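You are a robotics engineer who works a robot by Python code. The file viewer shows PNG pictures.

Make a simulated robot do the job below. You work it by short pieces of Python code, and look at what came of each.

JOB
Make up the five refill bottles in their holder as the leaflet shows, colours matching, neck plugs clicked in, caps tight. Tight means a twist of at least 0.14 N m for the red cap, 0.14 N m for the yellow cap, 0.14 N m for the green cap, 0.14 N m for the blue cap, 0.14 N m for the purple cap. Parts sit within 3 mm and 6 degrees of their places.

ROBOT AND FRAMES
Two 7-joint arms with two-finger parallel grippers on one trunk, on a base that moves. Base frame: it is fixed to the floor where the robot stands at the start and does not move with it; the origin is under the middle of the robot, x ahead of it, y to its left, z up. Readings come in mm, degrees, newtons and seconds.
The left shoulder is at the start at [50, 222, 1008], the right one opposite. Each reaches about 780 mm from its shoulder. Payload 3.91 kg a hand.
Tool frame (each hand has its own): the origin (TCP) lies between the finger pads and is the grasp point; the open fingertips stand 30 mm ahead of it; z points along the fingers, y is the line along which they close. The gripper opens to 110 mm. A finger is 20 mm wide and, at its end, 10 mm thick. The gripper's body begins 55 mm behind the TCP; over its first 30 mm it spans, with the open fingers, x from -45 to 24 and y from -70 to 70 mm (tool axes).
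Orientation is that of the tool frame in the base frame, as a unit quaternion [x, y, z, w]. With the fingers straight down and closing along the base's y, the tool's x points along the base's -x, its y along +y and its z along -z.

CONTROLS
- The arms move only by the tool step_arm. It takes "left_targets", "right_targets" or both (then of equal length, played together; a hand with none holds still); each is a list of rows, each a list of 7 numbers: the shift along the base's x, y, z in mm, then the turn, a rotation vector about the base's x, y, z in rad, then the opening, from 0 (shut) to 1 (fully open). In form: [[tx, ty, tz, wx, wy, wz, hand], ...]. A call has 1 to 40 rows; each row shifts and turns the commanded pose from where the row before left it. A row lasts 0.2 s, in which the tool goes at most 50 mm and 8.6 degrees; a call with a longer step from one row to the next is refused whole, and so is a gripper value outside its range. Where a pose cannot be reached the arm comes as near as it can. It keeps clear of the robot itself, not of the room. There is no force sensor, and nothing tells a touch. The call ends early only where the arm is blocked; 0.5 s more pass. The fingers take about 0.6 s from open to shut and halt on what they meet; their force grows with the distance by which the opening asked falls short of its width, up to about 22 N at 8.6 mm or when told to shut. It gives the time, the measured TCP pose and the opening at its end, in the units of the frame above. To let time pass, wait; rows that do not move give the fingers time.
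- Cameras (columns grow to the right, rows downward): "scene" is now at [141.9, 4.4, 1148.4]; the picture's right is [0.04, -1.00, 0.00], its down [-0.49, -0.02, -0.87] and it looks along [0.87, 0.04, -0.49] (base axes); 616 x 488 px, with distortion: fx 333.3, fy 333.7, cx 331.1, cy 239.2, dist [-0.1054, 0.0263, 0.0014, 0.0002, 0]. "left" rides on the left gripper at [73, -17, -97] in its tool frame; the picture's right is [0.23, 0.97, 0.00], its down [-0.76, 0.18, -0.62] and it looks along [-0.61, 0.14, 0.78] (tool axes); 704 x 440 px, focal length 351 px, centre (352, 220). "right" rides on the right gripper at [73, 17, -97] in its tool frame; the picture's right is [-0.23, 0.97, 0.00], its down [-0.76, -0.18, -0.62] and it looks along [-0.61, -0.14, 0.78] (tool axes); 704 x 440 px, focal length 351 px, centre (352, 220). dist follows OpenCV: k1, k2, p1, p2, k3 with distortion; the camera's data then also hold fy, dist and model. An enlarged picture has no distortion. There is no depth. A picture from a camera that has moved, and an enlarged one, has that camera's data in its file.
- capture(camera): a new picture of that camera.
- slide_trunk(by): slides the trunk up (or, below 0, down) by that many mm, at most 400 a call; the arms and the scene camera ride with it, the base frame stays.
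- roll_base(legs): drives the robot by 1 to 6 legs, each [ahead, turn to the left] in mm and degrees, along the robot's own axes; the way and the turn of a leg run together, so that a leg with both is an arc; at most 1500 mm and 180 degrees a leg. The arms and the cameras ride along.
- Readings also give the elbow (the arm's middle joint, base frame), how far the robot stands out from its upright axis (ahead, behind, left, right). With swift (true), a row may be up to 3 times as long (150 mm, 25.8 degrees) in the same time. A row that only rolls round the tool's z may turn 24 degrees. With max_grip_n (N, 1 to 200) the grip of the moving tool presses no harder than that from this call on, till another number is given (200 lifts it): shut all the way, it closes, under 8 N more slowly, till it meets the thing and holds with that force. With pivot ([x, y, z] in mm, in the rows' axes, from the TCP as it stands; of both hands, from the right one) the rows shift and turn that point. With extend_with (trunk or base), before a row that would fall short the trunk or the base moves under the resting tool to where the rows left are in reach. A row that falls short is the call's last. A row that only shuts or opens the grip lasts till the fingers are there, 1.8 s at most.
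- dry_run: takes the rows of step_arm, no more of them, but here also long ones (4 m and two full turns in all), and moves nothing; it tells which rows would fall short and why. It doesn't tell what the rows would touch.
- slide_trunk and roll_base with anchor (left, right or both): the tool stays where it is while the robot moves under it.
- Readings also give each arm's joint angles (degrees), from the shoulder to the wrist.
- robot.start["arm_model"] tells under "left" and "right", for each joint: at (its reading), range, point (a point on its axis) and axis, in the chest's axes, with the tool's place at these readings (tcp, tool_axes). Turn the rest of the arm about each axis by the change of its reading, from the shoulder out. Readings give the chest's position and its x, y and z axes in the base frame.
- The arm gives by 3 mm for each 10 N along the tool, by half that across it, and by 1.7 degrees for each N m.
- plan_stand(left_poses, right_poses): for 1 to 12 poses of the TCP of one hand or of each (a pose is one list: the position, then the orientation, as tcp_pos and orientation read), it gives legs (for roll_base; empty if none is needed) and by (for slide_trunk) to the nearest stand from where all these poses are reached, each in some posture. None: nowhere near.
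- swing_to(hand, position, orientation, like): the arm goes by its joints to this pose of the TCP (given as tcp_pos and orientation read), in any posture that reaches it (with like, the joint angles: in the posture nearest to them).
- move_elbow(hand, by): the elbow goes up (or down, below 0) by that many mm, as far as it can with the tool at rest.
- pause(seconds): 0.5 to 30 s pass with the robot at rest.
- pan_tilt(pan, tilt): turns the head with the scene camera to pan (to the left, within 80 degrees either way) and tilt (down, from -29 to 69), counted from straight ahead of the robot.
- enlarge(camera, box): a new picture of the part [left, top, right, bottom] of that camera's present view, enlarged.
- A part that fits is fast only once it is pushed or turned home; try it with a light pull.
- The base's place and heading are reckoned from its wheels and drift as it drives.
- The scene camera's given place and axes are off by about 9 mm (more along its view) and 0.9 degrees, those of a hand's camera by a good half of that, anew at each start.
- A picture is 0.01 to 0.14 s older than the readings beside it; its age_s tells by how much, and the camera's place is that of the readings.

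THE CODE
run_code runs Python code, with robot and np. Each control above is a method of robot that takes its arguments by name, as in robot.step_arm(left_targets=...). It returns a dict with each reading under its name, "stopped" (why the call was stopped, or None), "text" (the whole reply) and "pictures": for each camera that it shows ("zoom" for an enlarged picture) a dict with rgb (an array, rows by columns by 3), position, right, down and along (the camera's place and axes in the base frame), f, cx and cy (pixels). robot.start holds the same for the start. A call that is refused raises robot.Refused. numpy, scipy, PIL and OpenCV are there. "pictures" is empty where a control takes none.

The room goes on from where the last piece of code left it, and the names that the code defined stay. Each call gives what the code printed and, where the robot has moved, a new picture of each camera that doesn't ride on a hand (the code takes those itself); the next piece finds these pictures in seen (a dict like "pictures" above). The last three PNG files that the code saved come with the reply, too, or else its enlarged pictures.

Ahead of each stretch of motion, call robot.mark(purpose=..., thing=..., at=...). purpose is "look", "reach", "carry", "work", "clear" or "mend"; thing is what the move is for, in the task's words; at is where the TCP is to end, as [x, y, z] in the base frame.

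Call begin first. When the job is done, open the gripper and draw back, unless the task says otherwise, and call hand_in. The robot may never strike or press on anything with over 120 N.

Request:
begin()

```text
The code runs in /workdir/runs/start0.
time_s: 0.0
left_tcp_pos: [383.7, 122.7, 1050.2]
left_orientation: [-0.001, 1.0, 0.0, 0.0]
left_finger_gap: 110.1
left_joint angles: [113.2, 32.4, -74.6, 96.8, -65.3, 113.8, -107.5]
left_elbow: [287.6, 367.2, 1116.5]
right_tcp_pos: [304.6, -460.8, 1023.1]
right_orientation: [0.0, 1.0, -0.001, 0.0]
right_finger_gap: 110.1
right_joint angles: [104.9, -7.8, 64.2, 100.5, 68.8, 113.4, 79.4]
right_elbow: [335.0, -200.6, 1093.9]
trunk travel left (down, up): [-250.0, 232.0]
robot x, y, heading: [0.2, 3.9, -0.1]
stands out: [430.0, 293.0, 433.0, 530.0]
chest position: [-0.0, -0.4, 1008.8]
chest axes: [[1.0, 0.0, 0.0], [0.0, 1.0, 0.0], [0.0, 0.0, 1.0]]
head pan, tilt: [2.4, 29.1]
at 0 s; pictures: scene
```

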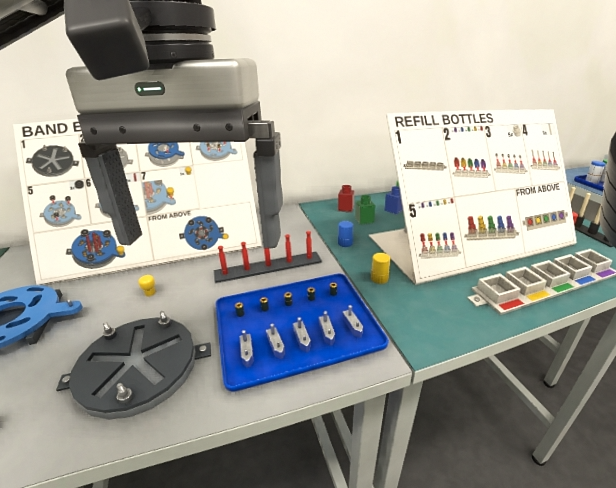

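```python
from PIL import Image
import cv2
print(robot.start.keys())
print(robot.start['arm_model'])
r=robot.enlarge(camera="scene", box=[380,100,590,290])
z=r['pictures']['zoom']
print(z['rgb'].shape, {k:v for k,v in z.items() if k!='rgb'})
print(r['text'])
```

```text
dict_keys(['stopped', 'text', 'time_s', 'left_tcp_pos', 'left_orientation', 'left_finger_gap', 'left_joint angles', 'left_elbow', 'right_tcp_pos', 'right_orientation', 'right_finger_gap', 'right_joint angles', 'right_elbow', 'trunk travel left (down, up)', 'robot x, y, heading', 'stands out', 'chest position', 'chest axes', 'head pan, tilt', 'pictures', 'arm_model'])
{'left': {'at': [113.15, 32.41, -74.62, 96.76, -65.28, 113.85, -107.55], 'range': [[-66.0, 170.0], [-23.0, 147.0], [-147.0, 147.0], [2.0, 144.0], [-164.0, 164.0], [-115.0, 115.0], [-172.0, 172.0]], 'point': [[50.0, 157.8, 0.0], [50.0, 222.2, 0.0], [119.3, 270.1, 29.6], [288.4, 365.5, 107.7], [330.2, 293.9, 152.7], [384.5, 123.3, 232.0], [384.5, 123.2, 177.0]], 'axis': [[0.0, -1.0, 0.0], [-0.3931, 0.0, 0.9195], [-0.7762, -0.536, -0.3319], [0.5098, -0.2239, -0.8307], [-0.277, 0.8714, -0.4049], [0.953, 0.3029, -0.0003], [0.0, 0.0007, 1.0]], 'slides': [False, False, False, False, False, False, False], 'tcp': [384.5, 123.1, 42.0], 'tool_axes': [[-1.0, -0.0014, 0.0], [-0.0014, 1.0, -0.0007], [0.0, -0.0007, -1.0]]}, 'right': {'at': [104.92, -7.77, 64.23, 100.47, 68.77, 113.42, 79.45], 'range': [[-66.0, 170.0], [-23.0, 147.0], [-147.0, 147.0], [2.0, 144.0], [-164.0, 164.0], [-115.0, 115.0], [-172.0, 172.0]], 'point': [[50.0, -157.8, 0.0], [50.0, -222.2, 0.0], [135.5, -210.2, 22.8], [335.0, -199.8, 85.0], [338.4, -283.5, 128.3], [305.4, -460.2, 206.1], [305.4, -460.2, 151.1]], 'axis': [[0.0, -1.0, 0.0], [0.2575, 0.0, -0.9663], [0.9574, 0.1353, 0.2551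], [0.2887, -0.4307, -0.855], [-0.1684, -0.902, 0.3975], [0.9831, -0.1832, 0.0008], [0.0007, -0.0003, -1.0]], 'slides': [False, False, False, False, False, False, False], 'tcp': [305.5, -460.2, 16.1], 'tool_axes': [[-1.0, 0.0001, -0.0007], [0.0001, 1.0, -0.0003], [0.0007, -0.0003, -1.0]]}}
(488, 616, 3) {'position': array([ 141.9,    4.4, 1148.4]), 'right': array([ 0.0422, -0.9991,  0.    ]), 'down': array([-0.4855, -0.0205, -0.874 ]), 'along': array([ 0.8732,  0.0369, -0.486 ]), 'f': 795.1, 'cx': -84.5, 'cy': 359.5, 'age_s': 0.029}
2.39 times; it has an f, cx and cy of its own
at 0 s; pictures: 002_zoom.png
```

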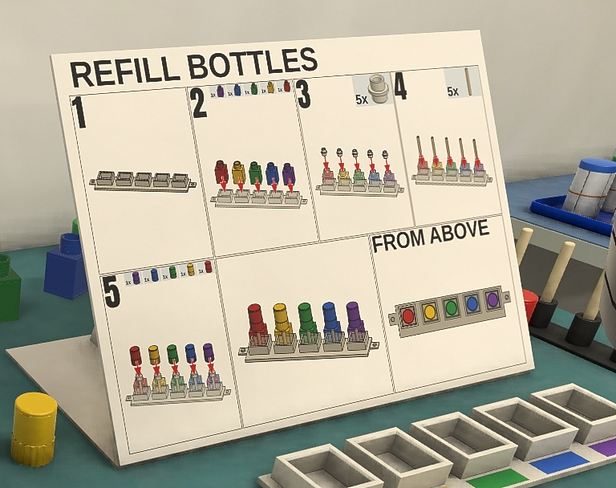

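```python
def zoom(cam, box, name):
    r=robot.enlarge(camera=cam, box=box)
    z=r['pictures']['zoom']
    Image.fromarray(z['rgb']).save(name)
    return z
zoom('scene',[440,115,510,185],'a.png')
zoom('scene',[485,115,565,185],'b.png')
zoom('scene',[410,190,520,260],'c.png')
```

```text
at 0 s; pictures: a.png, b.png, c.png
```

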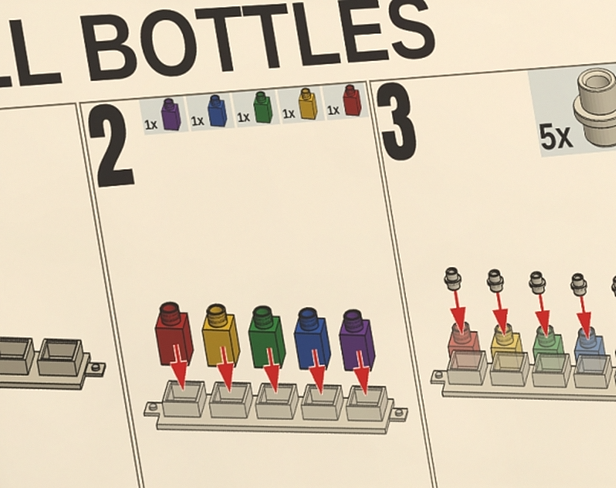

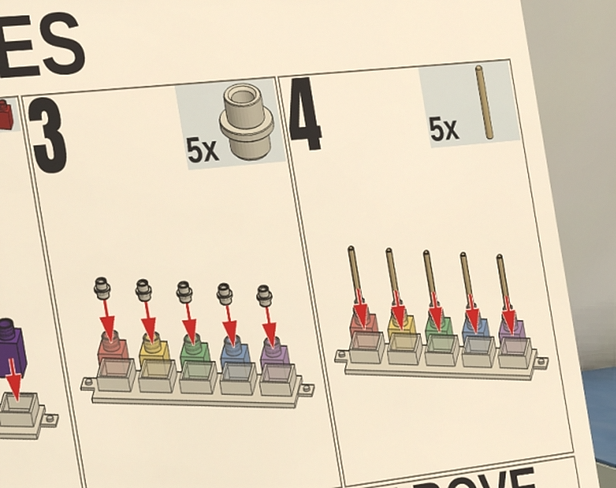

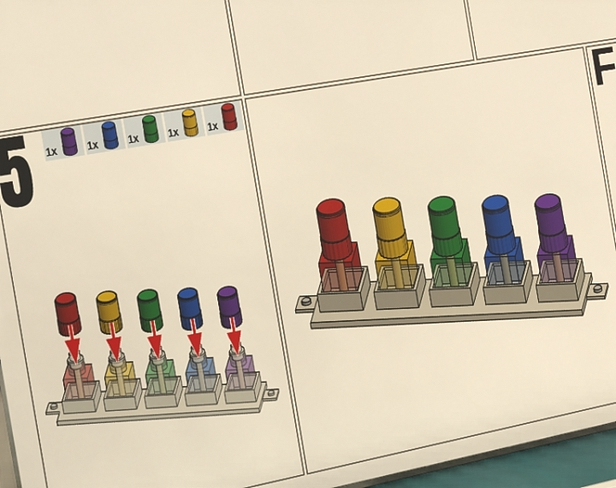

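```python
robot.mark(purpose="look", thing="refill bottle table", at=[304.6,-460.8,1023.1])
r=robot.pan_tilt(pan=-42, tilt=32)
print(r['text'])
c=robot.capture(camera='right')
Image.fromarray(c['pictures']['right']['rgb']).save('r.png')
c=robot.capture(camera='left')
Image.fromarray(c['pictures']['left']['rgb']).save('l.png')
```

```text
time_s: 1.5
left_tcp_pos: [383.7, 122.7, 1050.2]
left_orientation: [-0.001, 1.0, 0.0, 0.0]
left_finger_gap: 110.1
left_joint angles: [113.2, 32.4, -74.6, 96.8, -65.3, 113.8, -107.5]
left_elbow: [287.6, 367.2, 1116.5]
right_tcp_pos: [304.6, -460.8, 1023.1]
right_orientation: [0.0, 1.0, -0.001, 0.0]
right_finger_gap: 110.1
right_joint angles: [104.9, -7.8, 64.2, 100.5, 68.8, 113.4, 79.5]
right_elbow: [335.0, -200.6, 1093.9]
trunk travel left (down, up): [-250.0, 232.0]
robot x, y, heading: [0.2, 3.9, -0.1]
stands out: [430.0, 293.0, 433.0, 530.0]
chest position: [-0.0, -0.4, 1008.8]
chest axes: [[1.0, 0.0, 0.0], [0.0, 1.0, 0.0], [0.0, 0.0, 1.0]]
head pan, tilt: [-41.9, 31.9]
at 2 s; pictures: scene, r.png, l.png
```

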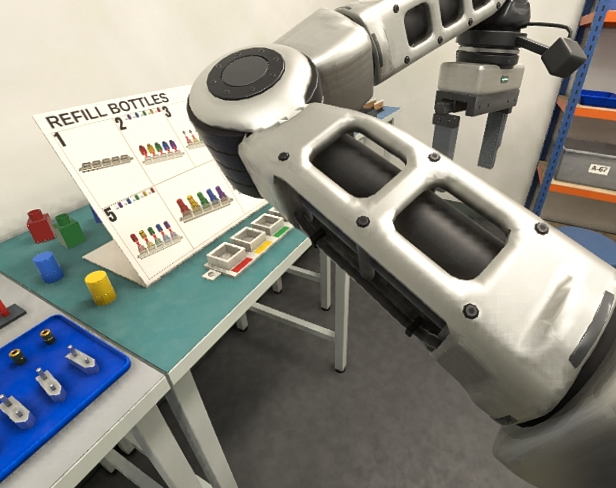

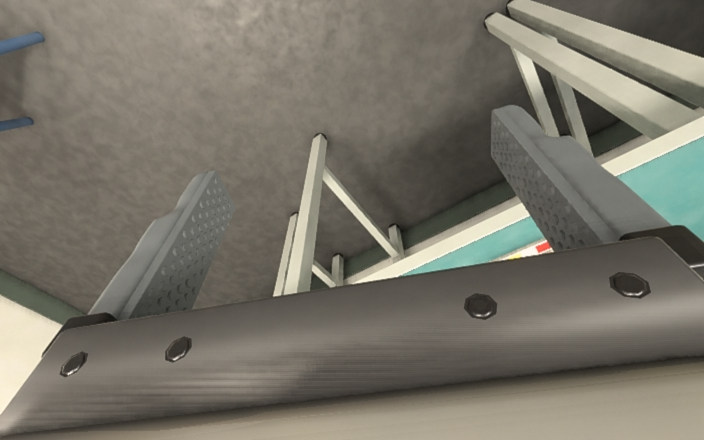

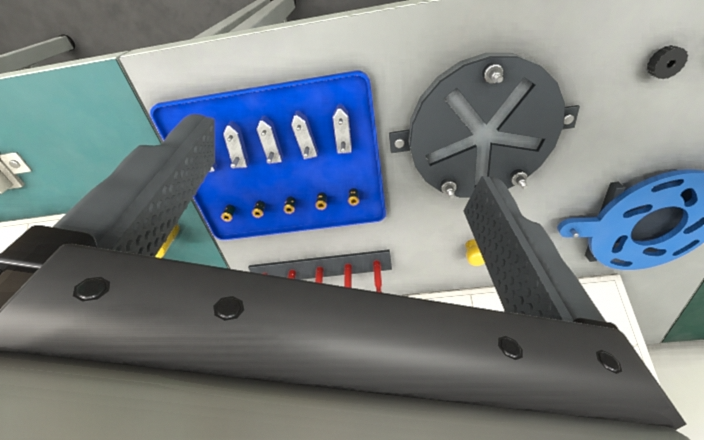

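```python
import pickle
def ray(cam,u,v):
    fx=cam['f']; fy=cam.get('fy',fx)
    if cam.get('dist') is not None and np.any(np.array(cam['dist'])!=0):
        K=np.array([[fx,0,cam['cx']],[0,fy,cam['cy']],[0,0,1]],float)
        p=cv2.undistortPointsIter(np.array([[[u,v]]],float),K,np.array(cam['dist'],float),None,None,(cv2.TERM_CRITERIA_COUNT|cv2.TERM_CRITERIA_EPS,50,1e-9))[0,0]
        x,y=p
    else:
        x=(u-cam['cx'])/fx; y=(v-cam['cy'])/fy
    d=x*np.array(cam['right'])+y*np.array(cam['down'])+np.array(cam['along'])
    return np.array(cam['position'],float), d/np.linalg.norm(d)
def onz(cam,u,v,z):
    o,d=ray(cam,u,v); return o+d*(z-o[2])/d[2]
def proj(cam,P):
    P=np.atleast_2d(np.array(P,float))-np.array(cam['position'])
    X=np.stack([P@np.array(cam['right']),P@np.array(cam['down']),P@np.array(cam['along'])],1)
    x=X[:,0]/X[:,2]; y=X[:,1]/X[:,2]
    fx=cam['f']; fy=cam.get('fy',fx)
    if cam.get('dist') is not None:
        k1,k2,p1,p2,k3=cam['dist']; r2=x*x+y*y; s=1+k1*r2+k2*r2**2+k3*r2**3
        x,y=x*s+2*p1*x*y+p2*(r2+2*x*x), y*s+p1*(r2+2*y*y)+2*p2*x*y
    return np.stack([fx*x+cam['cx'],fy*y+cam['cy']],1)
def tri(obs):
    A=np.zeros((3,3)); b=np.zeros(3)
    rs=[ray(*o) for o in obs]
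    for o,d in rs:
        M=np.eye(3)-np.outer(d,d); A+=M; b+=M@o
    p=np.linalg.solve(A,b)
    return p,[float(np.linalg.norm(np.cross(p-o,d))) for o,d in rs]
np.set_printoptions(precision=1,suppress=True,linewidth=160)
S0=robot.start['pictures']['scene']; S1=seen['scene']
L0=c['pictures']['left']
print({k:v for k,v in S1.items() if k!='rgb'})
print({k:v for k,v in L0.items() if k!='rgb'})
print(tri([(S0,413,373),(S1,167,374),(L0,119,57)]))
print(tri([(S0,202,348),(L0,400,143)]))
print(tri([(S0,477,299),(S1,212,273),(L0,14,163)]))
print(tri([(S0,65,382),(L0,570,118)]))
```

```text
{'position': array([ 114.7,  -67.1, 1143.3]), 'right': array([-0.7, -0.7,  0. ]), 'down': array([-0.4,  0.4, -0.8]), 'along': array([ 0.6, -0.6, -0.5]), 'f': 333.3, 'cx': 331.1, 'cy': 239.2, 'fy': 333.7, 'dist': array([-0.1,  0. ,  0. ,  0. ,  0. ]), 'model': 'radial', 'age_s': 0.044}
{'position': array([ 311.2,  107.5, 1149.7]), 'right': array([-0.2,  1. , -0. ]), 'down': array([0.8, 0.2, 0.6]), 'along': array([ 0.6,  0.1, -0.8]), 'f': 350.8, 'cx': 352.0, 'cy': 220.0, 'age_s': 0.022}
(array([443.4, -88.3, 784.6]), [6.240756018085885, 6.367227078200724, 6.223551391664018])
(array([475.6, 206.2, 776.3]), [3.05454087394477, 3.0545408739446933])
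(array([ 589.3, -220.7,  793.6]), [5.609810640579389, 5.023251852342414, 4.759044507949216])
(array([408.6, 389.6, 761.7]), [1.76614001833516, 1.7661400183353766])
at 2 s; pictures: none, as the robot has not moved
```

```python
for zt in (770,785):
  print('z',zt)
  for n,p in dict(corner=(413,373),e1=(500,338),e2=(612,298),g1=(300,407),g2=(100,465),g3=(5,486),back=(300,203),back2=(330,199),ycap=(380,282),bcap=(345,246),red=(346,211),green=(364,223),blue=(394,212),leafL=(416,282),leafR=(577,242),hold0=(477,299),holdR=(612,275),stick=(590,235)).items():
    print(n,onz(S0,*p,zt))
  for p in [(167,374),(250,296),(320,235),(0,249)]: print(onz(S1,*p,zt))
z=zoom('scene',[300,60,460,180],'a.png')
```

```text
z 770
corner [449.  -95.3 770. ]
e1 [ 516.9 -243.5  770. ]
e2 [ 618.9 -503.   770. ]
g1 [391.9  53.7 770. ]
g2 [304.  264.9 770. ]
g3 [276.4 353.3 770. ]
back [1034.4  132.7  770. ]
back2 [1068.4   46.8  770. ]
ycap [658.5 -66.9 770. ]
bcap [791.6   0.5 770. ]
red [983.3  -1.2 770. ]
green [910.6 -47.5 770. ]
blue [ 982.9 -133.3  770. ]
leafL [ 660.8 -136.1  770. ]
leafR [ 834.5 -565.4  770. ]
hold0 [ 612.5 -238.3  770. ]
holdR [ 695.1 -557.4  770. ]
stick [ 873.3 -625.2  770. ]
[455.7 -82.6 770. ]
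[ 517.6 -246.2  770. ]
[ 589.2 -460.9  770. ]
[1021.8  104.4  770. ]
z 785
corner [436.9 -91.4 785. ]
e1 [ 502.1 -233.6  785. ]
e2 [ 600.  -482.9  785. ]
g1 [382.   51.8 785. ]
g2 [297.6 254.6 785. ]
g3 [271.1 339.5 785. ]
back [999.  127.7 785. ]
back2 [1031.7   45.2  785. ]
ycap [638.  -64.1 785. ]
bcap [765.9   0.7 785. ]
red [949.9  -1.  785. ]
green [880.2 -45.5 785. ]
blue [ 949.6 -127.9  785. ]
leafL [ 640.3 -130.5  785. ]
leafR [ 807.  -542.8  785. ]
hold0 [ 593.8 -228.6  785. ]
holdR [ 673.1 -535.2  785. ]
stick [ 844.3 -600.3  785. ]
[442.  -81.9 785. ]
[ 501.4 -239.   785. ]
[ 570.1 -445.1  785. ]
[985.3  97.5 785. ]
at 2 s; pictures: a.png
```

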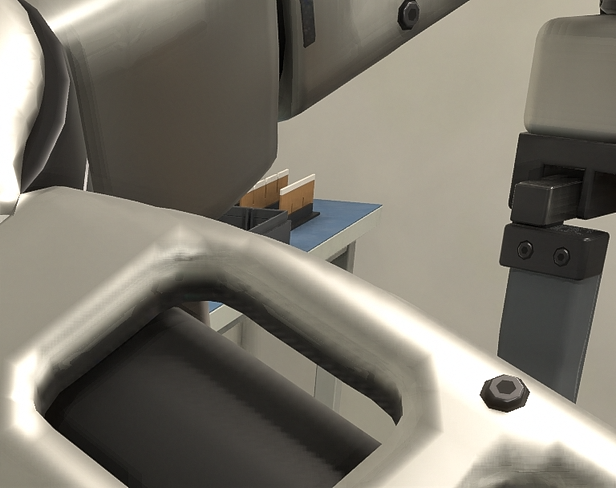

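```python
R0=robot.capture(camera='right')['pictures']['right']
th=np.radians(21.8); eD=np.array([np.cos(th),np.sin(th),0]); eS=np.array([np.sin(th),-np.cos(th),0]); C0=np.array([447,-90,0])
def sd(p): q=np.array(p)-C0; return np.array([q@eS,q@eD,p[2]])
for n,p in dict(sh1=(42,37),sh2=(30,122),leg=(319,135),leg2=(490,18),leg3=(513,5),leg4=(295,214),leg5=(394,228),leg6=(338,256)).items():
    P=onz(R0,*p,0); print(n,P,sd(P))
for n,p in dict(leg=(541,462),leg2=(549,385)).items():
    P=onz(S0,*p,0); print(n,P,sd(P))
for n,p in dict(leg=(340,371),leg2=(326,308),leg3=(241,329),shelf=(530,215)).items():
    P=onz(S1,*p,0); print(n,P,sd(P))
p,e=tri([(S0,387,112),(S1,33,114)]); print(p,e,sd(p))
p,e=tri([(S0,416,282),(S1,146,287)]); print(p,e,sd(p))
print(sd([0,0,0]))
Image.fromarray(cv2.resize(S0['rgb'],None,fx=2,fy=2,interpolation=cv2.INTER_CUBIC)).save('a.png')
```

```text
sh1 [  243.3 -1361.6     0. ] [1105.  -661.4    0. ]
sh2 [  452.1 -1596.7     0. ] [1400.8 -554.8    0. ]
leg [ 716.3 -668.8    0. ] [637.4  35.1   0. ]
leg2 [ 487.3 -102.     0. ] [26.1 33.   0. ]
leg3 [469.4 -40.8   0. ] [-37.4  39.1   0. ]
leg4 [1022.6 -860.2    0. ] [928.9 248.4   0. ]
leg5 [1186.3 -482.4    0. ] [638.9 540.7   0. ]
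leg6 [1290.7 -750.5    0. ] [926.6 538.    0. ]
leg [ 709.7 -673.2    0. ] [639.   27.3   0. ]
leg2 [1015.2 -854.9    0. ] [921.2 243.5   0. ]
leg [ 714.1 -653.2    0. ] [622.1  38.9   0. ]
leg2 [1024. -850.    0.] [919.9 253.5   0. ]
leg3 [1178.2 -467.7    0. ] [622.2 538.7   0. ]
shelf [  723.6 -2663.5     0. ] [2492.2 -698.9    0. ]
[ 694.3  -60.6 1072.4] [0.5398973942004647, 0.5398973942005908] [  64.6  240.5 1072.4]
[ 556.  -107.6  844. ] [1.973207384025002, 1.9732073840248856] [ 56.8  94.7 844. ]
[-249.6 -381.6    0. ]
at 2 s; pictures: a.png
```

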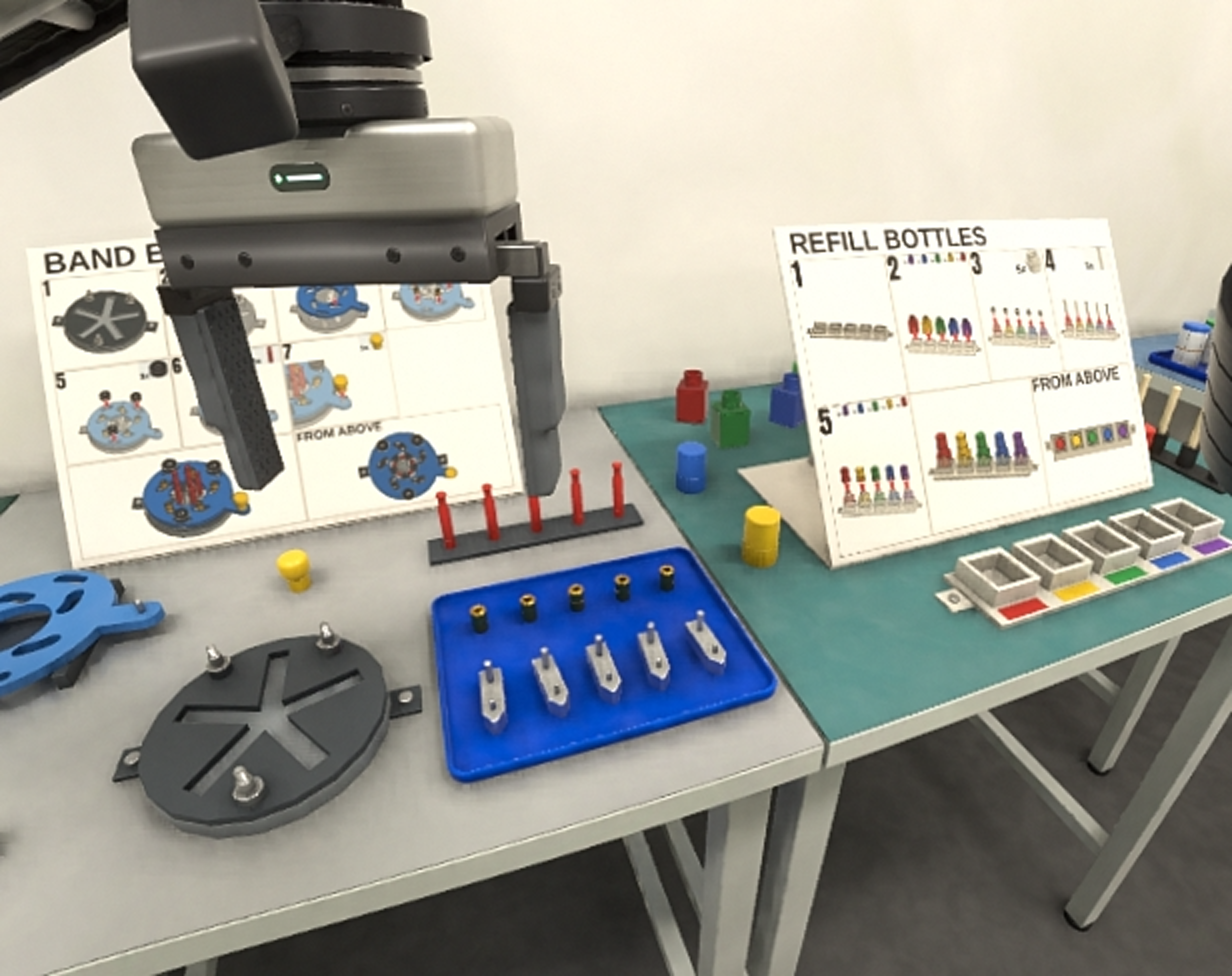

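```python
robot.mark(purpose="look", thing="parts behind the leaflet", at=[383.7,122.7,1270])
r=robot.slide_trunk(by=220)
r=robot.pan_tilt(pan=-8, tilt=38)
print(r['text'])
S2=robot.capture(camera='scene')['pictures']['scene']
Image.fromarray(cv2.resize(S2['rgb'],None,fx=2,fy=2,interpolation=cv2.INTER_CUBIC)).save('a.png')
```

```text
time_s: 6.3
left_tcp_pos: [384.5, 122.8, 1269.3]
left_orientation: [-0.001, 1.0, 0.0, 0.0]
left_finger_gap: 110.1
left_joint angles: [112.9, 32.4, -74.4, 96.8, -65.4, 113.9, -107.5]
left_elbow: [289.2, 363.2, 1334.5]
right_tcp_pos: [305.2, -459.7, 1243.1]
right_orientation: [0.0, 1.0, -0.001, 0.0]
right_finger_gap: 110.1
right_joint angles: [104.8, -7.8, 64.2, 100.6, 68.9, 113.4, 79.4]
right_elbow: [333.1, -202.6, 1315.6]
trunk travel left (down, up): [-470.0, 12.0]
robot x, y, heading: [0.2, 3.9, -0.1]
stands out: [430.0, 293.0, 432.0, 530.0]
chest position: [0.2, 1.0, 1229.0]
chest axes: [[1.0, 0.0, 0.0], [0.0, 1.0, 0.0], [0.0, 0.0, 1.0]]
head pan, tilt: [-8.0, 38.0]
at 6 s; pictures: scene, a.png
```

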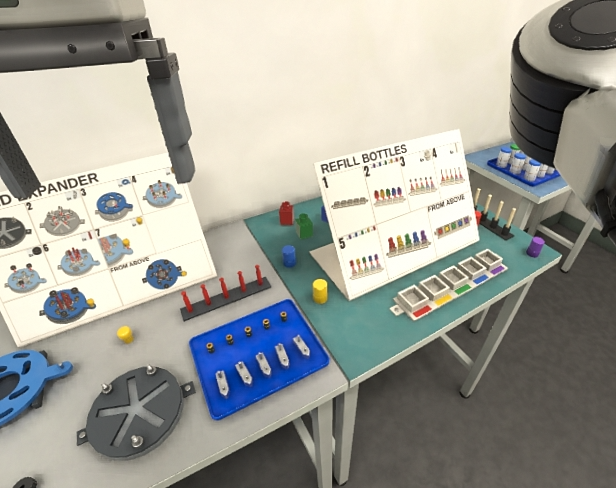

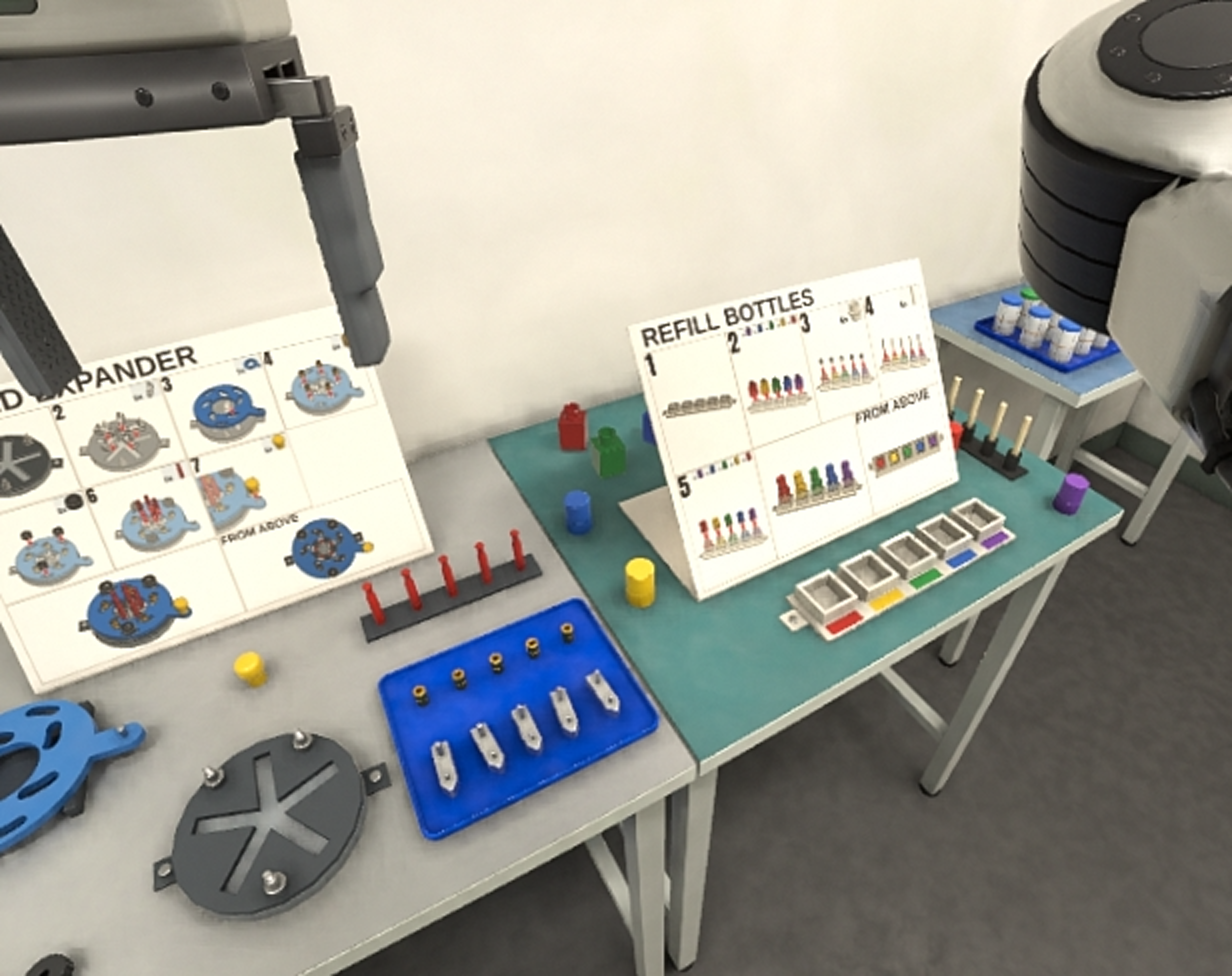

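```python
Za=zoom('scene',[260,185,380,310],'a.png')
Zb=zoom('scene',[455,175,565,285],'b.png')
Zc=zoom('scene',[385,240,515,330],'c.png')
for n,o in dict(
 corner=[(S0,413,373),(S1,167,374),(S2,349,383)],
 leafTL=[(S0,387,113),(S1,33,114),(S2,314,163)],
 leafTR=[(S0,553,109),(S2,459,129)],
 leafBL=[(S0,416,283),(S1,146,287),(S2,349,299)],
 leafBR=[(S0,577,243),(S2,479,241)],
 leafback=[(S0,369,235),(S1,81,256),(S2,310,251)],
 screw=[(S0,477,299),(S1,212,273),(S2,397,309)],
 back=[(S0,299,203),(S2,244,220)],
 ycap=[(S0,381,257),(S1,95,276),(S2,320,283)],
 bcap=[(S0,345.5,224),(S1,44,256),(S2,289,249)],
 red=[(S0,346,186),(S1,34,211),(S2,286,203)],
 green=[(S0,365,196),(S1,62,216),(S2,304,215)]).items():
    p,e=tri(o); print(n,p,sd(p),np.round(e,1))
```

```text
corner [418.4 -83.5 810.7] [-16.7 -24.1 810.7] [2.3 2.6 2.2]
leafTL [ 745.6  -64.  1065.6] [  86.8  286.9 1065.6] [3.1 4.1 2.1]
leafTR [ 911.7 -455.9 1063.3] [ 512.3  295.6 1063.3] [0.8 0.8]
leafBL [ 609.5 -118.   807. ] [ 86.3 140.5 807. ] [4.4 6.1 3.6]
leafBR [ 763.4 -506.3  806.9] [504.  139.1 806.9] [1.2 1.2]
leafback [779.8 -47.8 809.1] [ 84.4 324.7 809.1] [4.2 6.  4.2]
screw [ 569.1 -213.3  807.2] [159.8  67.6 807.2] [2.6 3.7 2.4]
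back [961.  126.2 801.2] [ -9.9 557.5 801.2] [1.3 1.3]
ycap [628.  -57.7 847.2] [ 37.2 180.  847.2] [3.3 4.7 3. ]
bcap [750.6   2.5 847.1] [ 26.8 316.3 847.1] [2.2 3.9 2.7]
red [933.4   2.5 862.7] [ 94.7 485.9 862.7] [2.6 4.3 2.9]
green [868.1 -42.  861.5] [111.8 408.8 861.5] [1.9 4.8 3.4]
at 6 s; pictures: a.png, b.png, c.png
```

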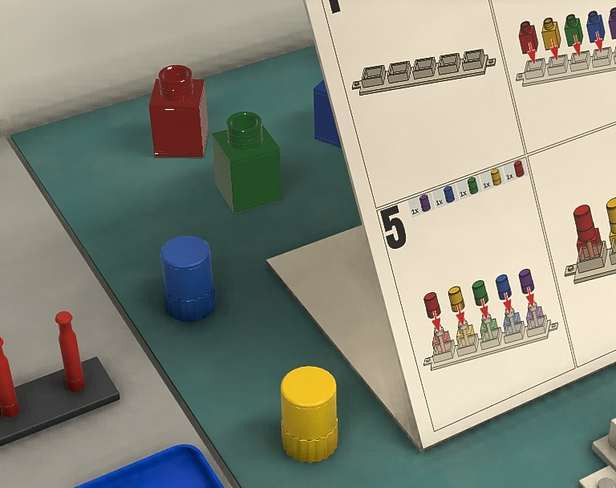

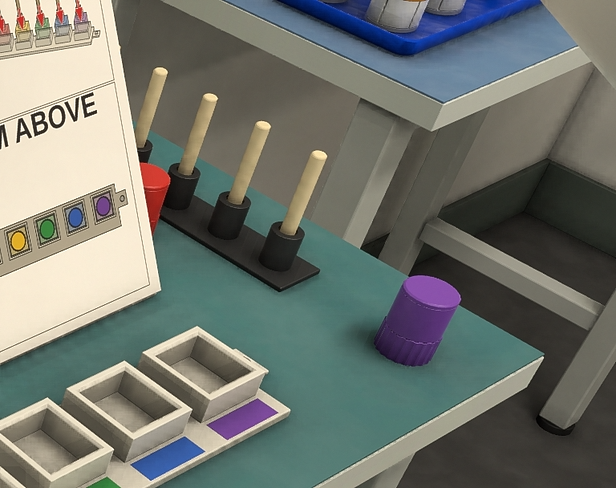

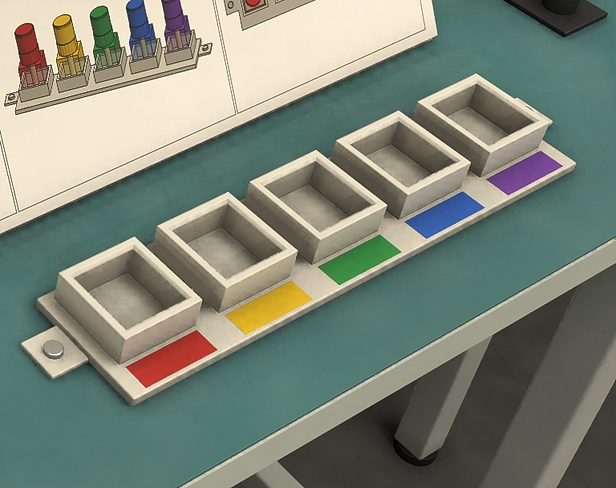

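```python
from scipy.spatial.transform import Rotation as Rot
def W(s,d,z): return C0+eS*s+eD*d+np.array([0,0,z])
Rdown=Rot.from_quat([0,1,0,0])
def ori(yaw,tilt=0,spin=0):
    # yaw: heading of approach (deg), tilt: fingers lean forward from straight down
    return Rot.from_euler('z',yaw,degrees=True)*Rot.from_euler('y',-tilt,degrees=True)*Rot.from_euler('z',spin,degrees=True)*Rdown
def legs_end(legs,x=0,y=0,h=0):
    h=np.radians(h)
    for a,t in legs:
        t=np.radians(t)
        if abs(t)<1e-6: x+=a*np.cos(h); y+=a*np.sin(h)
        else:
            R=a/t; x+=R*(np.sin(h+t)-np.sin(h)); y+=-R*(np.cos(h+t)-np.cos(h))
        h+=t
    return x,y,np.degrees(h)
for tl in (0,20,35,50):
  for nm,p in dict(red=W(95,486,840),mid=W(300,450,840)).items():
    for hand in ('left','right'):
        try:
            r=robot.plan_stand(**{hand+'_poses':[list(p)+list(ori(21.8,tl).as_quat())]})
            lg=r.get('legs')
            e=legs_end(lg) if lg is not None else None
            print(tl,nm,hand,r['text'].replace('\n',' | '), None if e is None else (sd([e[0],e[1],0]),round(e[2],1)))
        except robot.Refused as ex: print(tl,nm,hand,ex)
```

```text
0 red left legs: [[0.0, -50.2], [585.8, 0.0], [0.0, 35.2]] | by: -200.0 (array([ 307.6, -200.6,    0. ]), np.float64(-15.0))
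0 red right legs: [[0.0, -51.3], [480.2, 0.0], [0.0, 141.3]] | by: -200.0 (array([ 209.9, -242. ,    0. ]), np.float64(90.0))
0 mid left legs: [[0.0, -50.2], [585.8, 0.0], [0.0, 20.2]] | by: -300.0 (array([ 307.6, -200.6,    0. ]), np.float64(-30.0))
0 mid right legs: [[0.0, -51.3], [480.2, 0.0], [0.0, 141.3]] | by: -200.0 (array([ 209.9, -242. ,    0. ]), np.float64(90.0))
20 red left legs: [[0.0, -50.2], [585.8, 0.0], [0.0, 35.2]] | by: -100.0 (array([ 307.6, -200.6,    0. ]), np.float64(-15.0))
20 red right legs: [[0.0, 26.6], [167.7, 0.0], [0.0, 33.4]] | by: -200.0 (array([-263.6, -214.5,    0. ]), np.float64(60.0))
20 mid left legs: [[0.0, -50.2], [585.8, 0.0], [0.0, 35.2]] | by: -100.0 (array([ 307.6, -200.6,    0. ]), np.float64(-15.0))
20 mid right legs: [[0.0, -51.3], [480.2, 0.0], [0.0, 111.3]] | by: -100.0 (array([ 209.9, -242. ,    0. ]), np.float64(60.0))
35 red left legs: [[0.0, -51.3], [480.2, 0.0], [0.0, 36.3]] | by: -100.0 (array([ 209.9, -242. ,    0. ]), np.float64(-15.0))
35 red right legs: [[0.0, 26.6], [167.7, 0.0], [0.0, 33.4]] | by: -200.0 (array([-263.6, -214.5,    0. ]), np.float64(60.0))
35 mid left legs: [[0.0, -50.2], [585.8, 0.0], [0.0, 50.2]] | by: -100.0 (array([ 307.6, -200.6,    0. ]), np.float64(0.0))
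35 mid right legs: [[0.0, -53.1], [375.0, 0.0], [0.0, 113.1]] | by: -100.0 (array([ 112.5, -283.9,    0. ]), np.float64(60.0))
50 red left legs: [[0.0, -51.3], [480.2, 0.0], [0.0, 51.3]] | by: -200.0 (array([ 209.9, -242. ,    0. ]), np.float64(0.0))
50 red right legs: [[0.0, 26.6], [167.7, 0.0], [0.0, 33.4]] | by: -100.0 (array([-263.6, -214.5,    0. ]), np.float64(60.0))
50 mid left legs: [[0.0, -50.2], [585.8, 0.0], [0.0, 50.2]] | by: -100.0 (array([ 307.6, -200.6,    0. ]), np.float64(0.0))
50 mid right legs: [[0.0, -45.0], [212.1, 0.0], [0.0, 105.0]] | by: -200.0 (array([ -54.6, -298.1,    0. ]), np.float64(60.0))
at 6 s; pictures: scene
```

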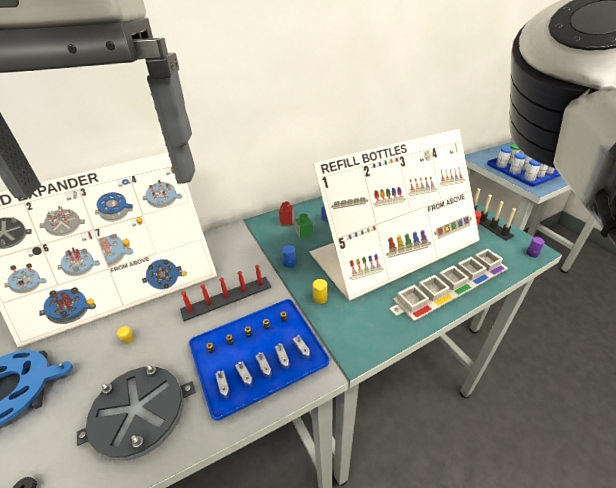

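```python
robot.mark(purpose="look", thing="floor and table legs before driving", at=[384.5,122.8,1269.3])
r=robot.pan_tilt(pan=-35, tilt=69)
S3=robot.capture(camera='scene')['pictures']['scene']
print({k:v for k,v in S3.items() if k!='rgb'})
Image.fromarray(cv2.resize(S3['rgb'],None,fx=2,fy=2,interpolation=cv2.INTER_CUBIC)).save('a.png')
```

```text
{'position': array([  89.6,  -34.7, 1310.2]), 'right': array([-0.6, -0.8,  0. ]), 'down': array([-0.8,  0.5, -0.4]), 'along': array([ 0.3, -0.2, -0.9]), 'f': 333.3, 'cx': 331.1, 'cy': 239.2, 'fy': 333.7, 'dist': array([-0.1,  0. ,  0. ,  0. ,  0. ]), 'model': 'radial', 'age_s': 0.023}
at 8 s; pictures: scene, a.png
```

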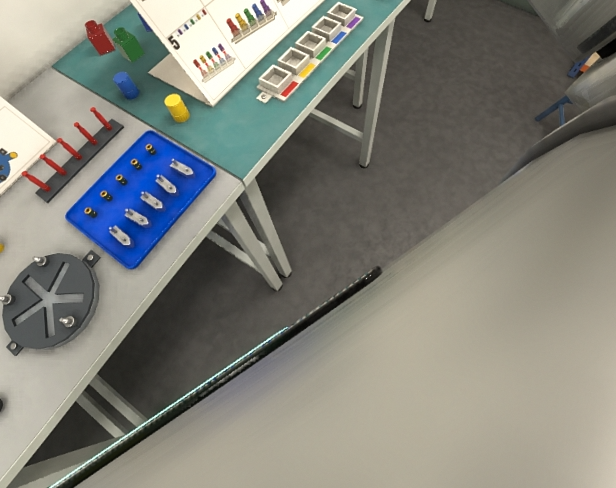

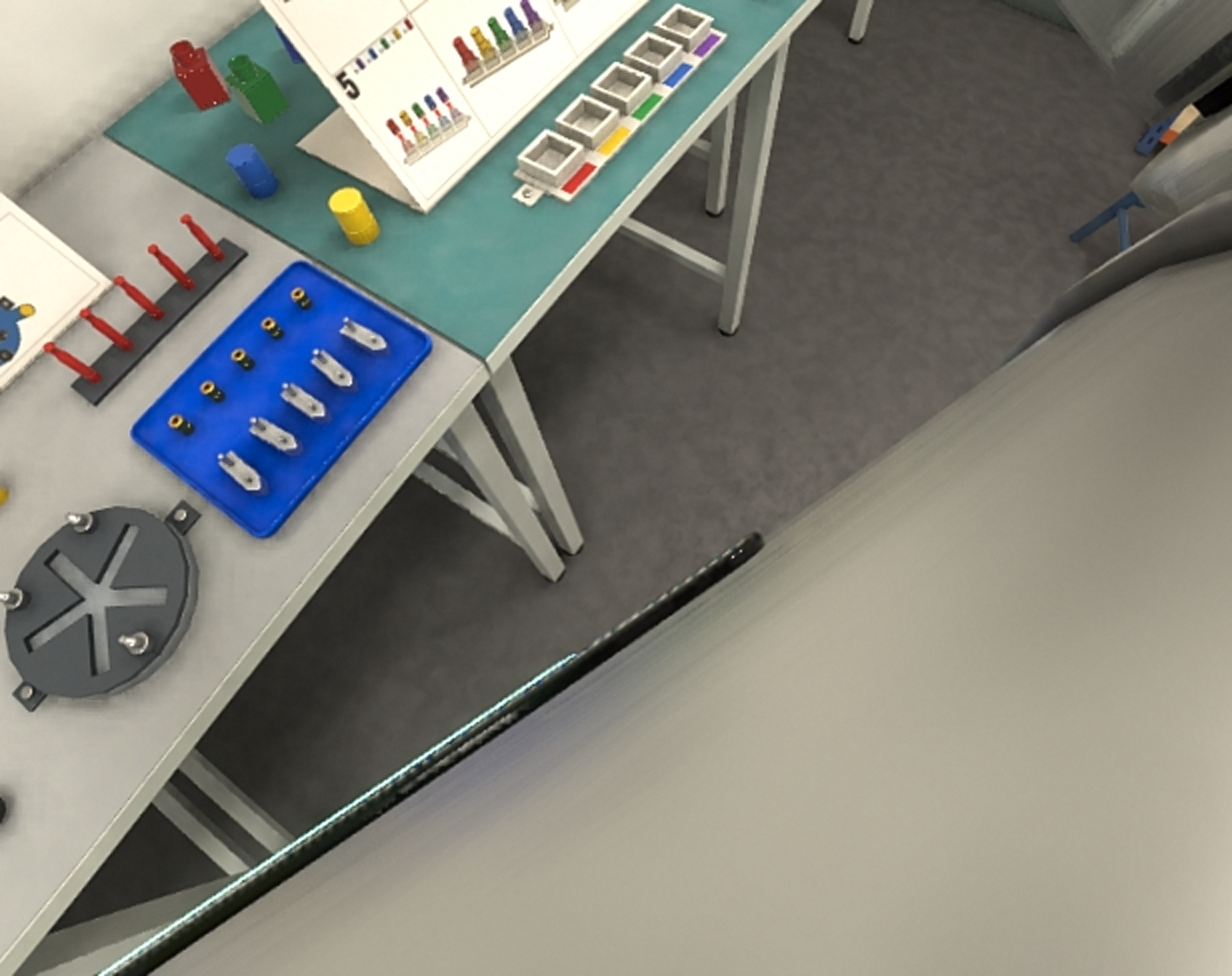

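```python
for s0 in (250,320,390):
  for d in (350,420,480,520,560,600,640):
    pl=W(s0-222,d,1150); pr=W(s0+222,d,1150)
    q=list(ori(21.8,90).as_quat())
    try:
        r=robot.plan_stand(left_poses=[list(pl)+q],right_poses=[list(pr)+q])
        lg=r.get('legs')
        e=legs_end(lg) if lg is not None else None
        print(s0,d,r['text'].replace('\n',' | '), None if e is None else (sd([e[0],e[1],0]),round(e[2],1)))
    except robot.Refused as ex: print(s0,d,ex)
```

```text
250 350 legs: [[0.0, -53.1], [375.0, 0.0], [0.0, 68.1]] | by: 0.0 (array([ 112.5, -283.9,    0. ]), np.float64(15.0))
250 420 legs: [[0.0, -51.3], [480.2, 0.0], [0.0, 66.3]] | by: 0.0 (array([ 209.9, -242. ,    0. ]), np.float64(15.0))
250 480 legs: [[0.0, -50.2], [585.8, 0.0], [0.0, 65.2]] | by: -100.0 (array([ 307.6, -200.6,    0. ]), np.float64(15.0))
250 520 legs: [[0.0, -50.2], [585.8, 0.0], [0.0, 65.2]] | by: -100.0 (array([ 307.6, -200.6,    0. ]), np.float64(15.0))
250 560 legs: [[0.0, -45.0], [636.4, 0.0], [0.0, 60.0]] | by: -300.0 (array([ 335.4, -130.9,    0. ]), np.float64(15.0))
250 600 legs: None | by: None None
250 640 legs: None | by: None None
320 350 legs: [[0.0, -51.3], [480.2, 0.0], [0.0, 51.3]] | by: 0.0 (array([ 209.9, -242. ,    0. ]), np.float64(0.0))
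320 420 legs: [[0.0, -51.3], [480.2, 0.0], [0.0, 66.3]] | by: 0.0 (array([ 209.9, -242. ,    0. ]), np.float64(15.0))
320 480 legs: [[0.0, -50.2], [585.8, 0.0], [0.0, 65.2]] | by: 0.0 (array([ 307.6, -200.6,    0. ]), np.float64(15.0))
320 520 legs: [[0.0, -45.0], [636.4, 0.0], [0.0, 60.0]] | by: -300.0 (array([ 335.4, -130.9,    0. ]), np.float64(15.0))
320 560 legs: [[0.0, -45.0], [636.4, 0.0], [0.0, 60.0]] | by: -300.0 (array([ 335.4, -130.9,    0. ]), np.float64(15.0))
320 600 legs: None | by: None None
320 640 legs: None | by: None None
390 350 legs: [[0.0, -51.3], [480.2, 0.0], [0.0, 51.3]] | by: -100.0 (array([ 209.9, -242. ,    0. ]), np.float64(0.0))
390 420 legs: [[0.0, -50.2], [585.8, 0.0], [0.0, 50.2]] | by: -100.0 (array([ 307.6, -200.6,    0. ]), np.float64(0.0))
390 480 legs: [[0.0, -50.2], [585.8, 0.0], [0.0, 65.2]] | by: -100.0 (array([ 307.6, -200.6,    0. ]), np.float64(15.0))
390 520 legs: [[0.0, -45.0], [636.4, 0.0], [0.0, 60.0]] | by: -300.0 (array([ 335.4, -130.9,    0. ]), np.float64(15.0))
390 560 legs: [[0.0, -45.0], [636.4, 0.0], [0.0, 60.0]] | by: -300.0 (array([ 335.4, -130.9,    0. ]), np.float64(15.0))
390 600 legs: None | by: None None
390 640 legs: None | by: None None
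at 8 s; pictures: scene
```

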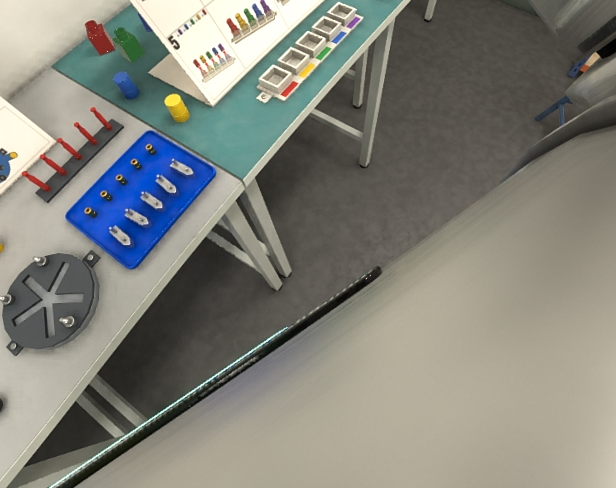

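```python
robot.mark(purpose="look", thing="free room for the drive", at=[384.5,122.8,1269.3])
r=robot.pan_tilt(pan=-80, tilt=30)
S4=robot.capture(camera='scene')['pictures']['scene']
R1=robot.capture(camera='right')['pictures']['right']
Image.fromarray(R1['rgb']).save('a.png')
for p in [(380,270),(300,322),(200,390),(100,455)]: print(onz(S3,*p,800))
```

```text
[ 164.8 -182.2  800. ]
[169.7 -33.5 800. ]
[170.2 139.5 800. ]
[173.1 302.8 800. ]
at 9 s; pictures: scene, a.png
```

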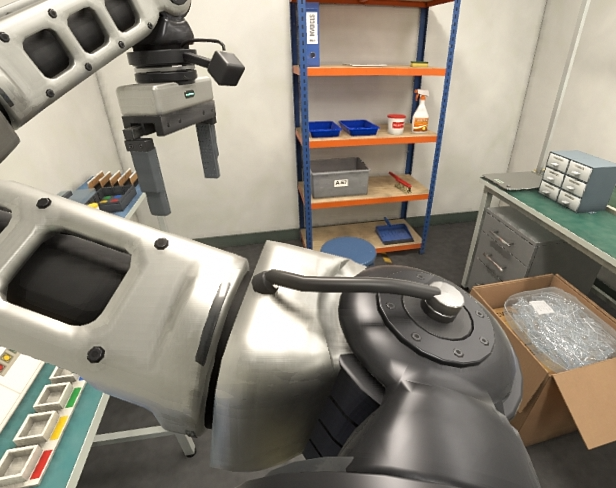

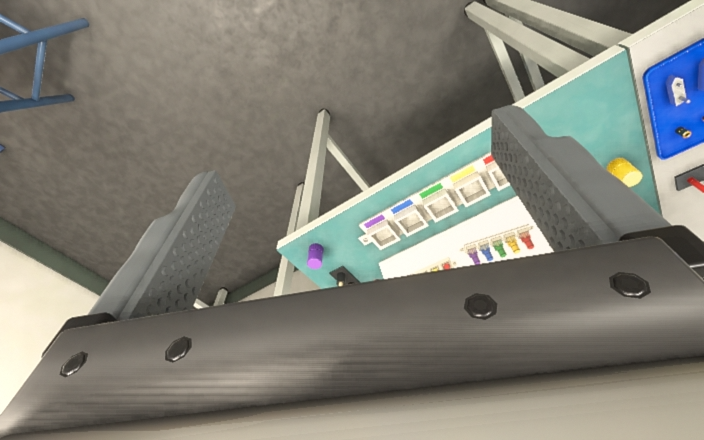

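```python
for p in [(525,445),(580,432)]: print(sd(onz(S4,*p,0)))
for p in [(555,374),(615,445),(475,285)]: print(sd(onz(S4,*p,400)))
AM=robot.start['arm_model']
def rotm(ax,a):
    ax=np.array(ax,float); ax/=np.linalg.norm(ax)
    K=np.array([[0,-ax[2],ax[1]],[ax[2],0,-ax[0]],[-ax[1],ax[0],0]])
    return np.eye(3)+np.sin(a)*K+(1-np.cos(a))*K@K
def fk(hand,q):
    m=AM[hand]; R=np.eye(3); t=np.zeros(3); pts=[]; axs=[]
    for i in range(7):
        p=np.array(m['point'][i]); a=np.array(m['axis'][i])
        pts.append(R@p+t); axs.append(R@a/np.linalg.norm(a))
        Ri=rotm(a,np.radians(q[i]-m['at'][i]))
        t=R@(p-Ri@p)+t; R=R@Ri
    return R@np.array(m['tcp'])+t, R@np.array(m['tool_axes']).T, np.array(pts), np.array(axs)
for h in ('left','right'):
    p,Rm,pts,axs=fk(h,r[h+'_joint angles']); print(p+np.array(r['chest position']), r[h+'_tcp_pos']); 
    p,Rm,pts,axs=fk(h,[0,0,0,0,0,0,0]); print(p);print(pts);print(np.round(axs,2));print(Rm)
```

```text
[  372.4 -1282.4     0. ]
[  358.1 -1553.7     0. ]
[  412.  -1287.7   400. ]
[  154.7 -1277.4   400. ]
[  938.  -1288.3   400. ]
[ 384.8  124.  1270.4] [384.5, 122.9, 1269.5]
[  49.9  222.3 -775.6]
[[  50.   157.8    0. ]
 [  50.   222.2    0. ]
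 [  50.   222.2  -89.3]
 [  70.   222.3 -297.6]
 [  50.   222.3 -389.8]
 [  49.9  222.3 -585.6]
 [  49.9  222.3 -640.6]]
[[ 0. -1.  0.]
 [ 1.  0. -0.]
 [-0. -0.  1.]
 [ 0. -1. -0.]
 [ 0. -0.  1.]
 [ 0. -1.  0.]
 [ 0.  0.  1.]]
[[-1. -0. -0.]
 [-0.  1. -0.]
 [ 0. -0. -1.]]
[ 305.8 -459.1 1244.5] [305.2, -459.7, 1243.2]
[  50.  -222.  -775.6]
[[  50.  -157.8    0. ]
 [  50.  -222.2    0. ]
 [  50.  -222.3  -89.3]
 [  70.  -222.2 -297.6]
 [  49.9 -222.2 -389.7]
 [  50.  -222.1 -585.6]
 [  50.  -222.1 -640.6]]
[[ 0. -1.  0.]
 [-1.  0. -0.]
 [-0.  0. -1.]
 [-0. -1. -0.]
 [ 0.  0. -1.]
 [-0. -1. -0.]
 [ 0.  0. -1.]]
[[-1.  0.  0.]
 [ 0.  1.  0.]
 [-0.  0. -1.]]
at 9 s; pictures: none, as the robot has not moved
```

```python
Rr=140
legs=[[0,-68.1],[580-Rr,0],[Rr*np.pi/2,90]]
e=legs_end(legs,0.2,3.9,-0.1); print(sd([e[0],e[1],0]),e)
hh=np.radians(e[2])
robot.mark(purpose="reach", thing="refill bottles (drive to their table)", at=[e[0]+384*np.cos(hh)-120*np.sin(hh), e[1]+384*np.sin(hh)+120*np.cos(hh),1269])
robot.pan_tilt(pan=0, tilt=52)
r=robot.roll_base(legs=legs)
print(r['text'])
S5=robot.capture(camera='scene')['pictures']['scene']
L5=robot.capture(camera='left')['pictures']['left']
R5=robot.capture(camera='right')['pictures']['right']
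def save(c,name,k=1):
    im=c['rgb'] if isinstance(c,dict) else c
    if k!=1: im=cv2.resize(im,None,fx=k,fy=k,interpolation=cv2.INTER_CUBIC)
    Image.fromarray(im).save(name)
save(S5,'a.png',2); save(L5,'b.png',2); save(R5,'c.png',2)
```

```text
[ 326.9 -240.     0. ] (np.float64(345.58136038246414), np.float64(-482.63028261389695), np.float64(21.800000000000004))
time_s: 20.9
left_tcp_pos: [640.0, -275.3, 1269.2]
left_orientation: [-0.149, 0.989, 0.0, 0.0]
left_finger_gap: 110.1
left_joint angles: [112.8, 32.4, -74.4, 96.8, -65.5, 114.0, -107.5]
left_elbow: [479.8, -73.0, 1335.5]
right_tcp_pos: [733.6, -857.8, 1244.2]
right_orientation: [-0.148, 0.989, 0.0, 0.0]
right_finger_gap: 110.1
right_joint angles: [104.8, -7.7, 64.1, 100.6, 68.9, 113.5, 79.3]
right_elbow: [686.3, -597.6, 1313.0]
trunk travel left (down, up): [-470.0, 12.0]
robot x, y, heading: [305.5, -505.4, 17.0]
stands out: [430.0, 293.0, 433.0, 530.0]
chest position: [307.4, -507.2, 1228.4]
chest axes: [[0.9563, 0.2924, 0.0], [-0.2924, 0.9563, -0.0001], [-0.0001, 0.0001, 1.0]]
head pan, tilt: [0.1, 52.0]
cut short: leg 3
at 21 s; pictures: scene, a.png, b.png, c.png
```

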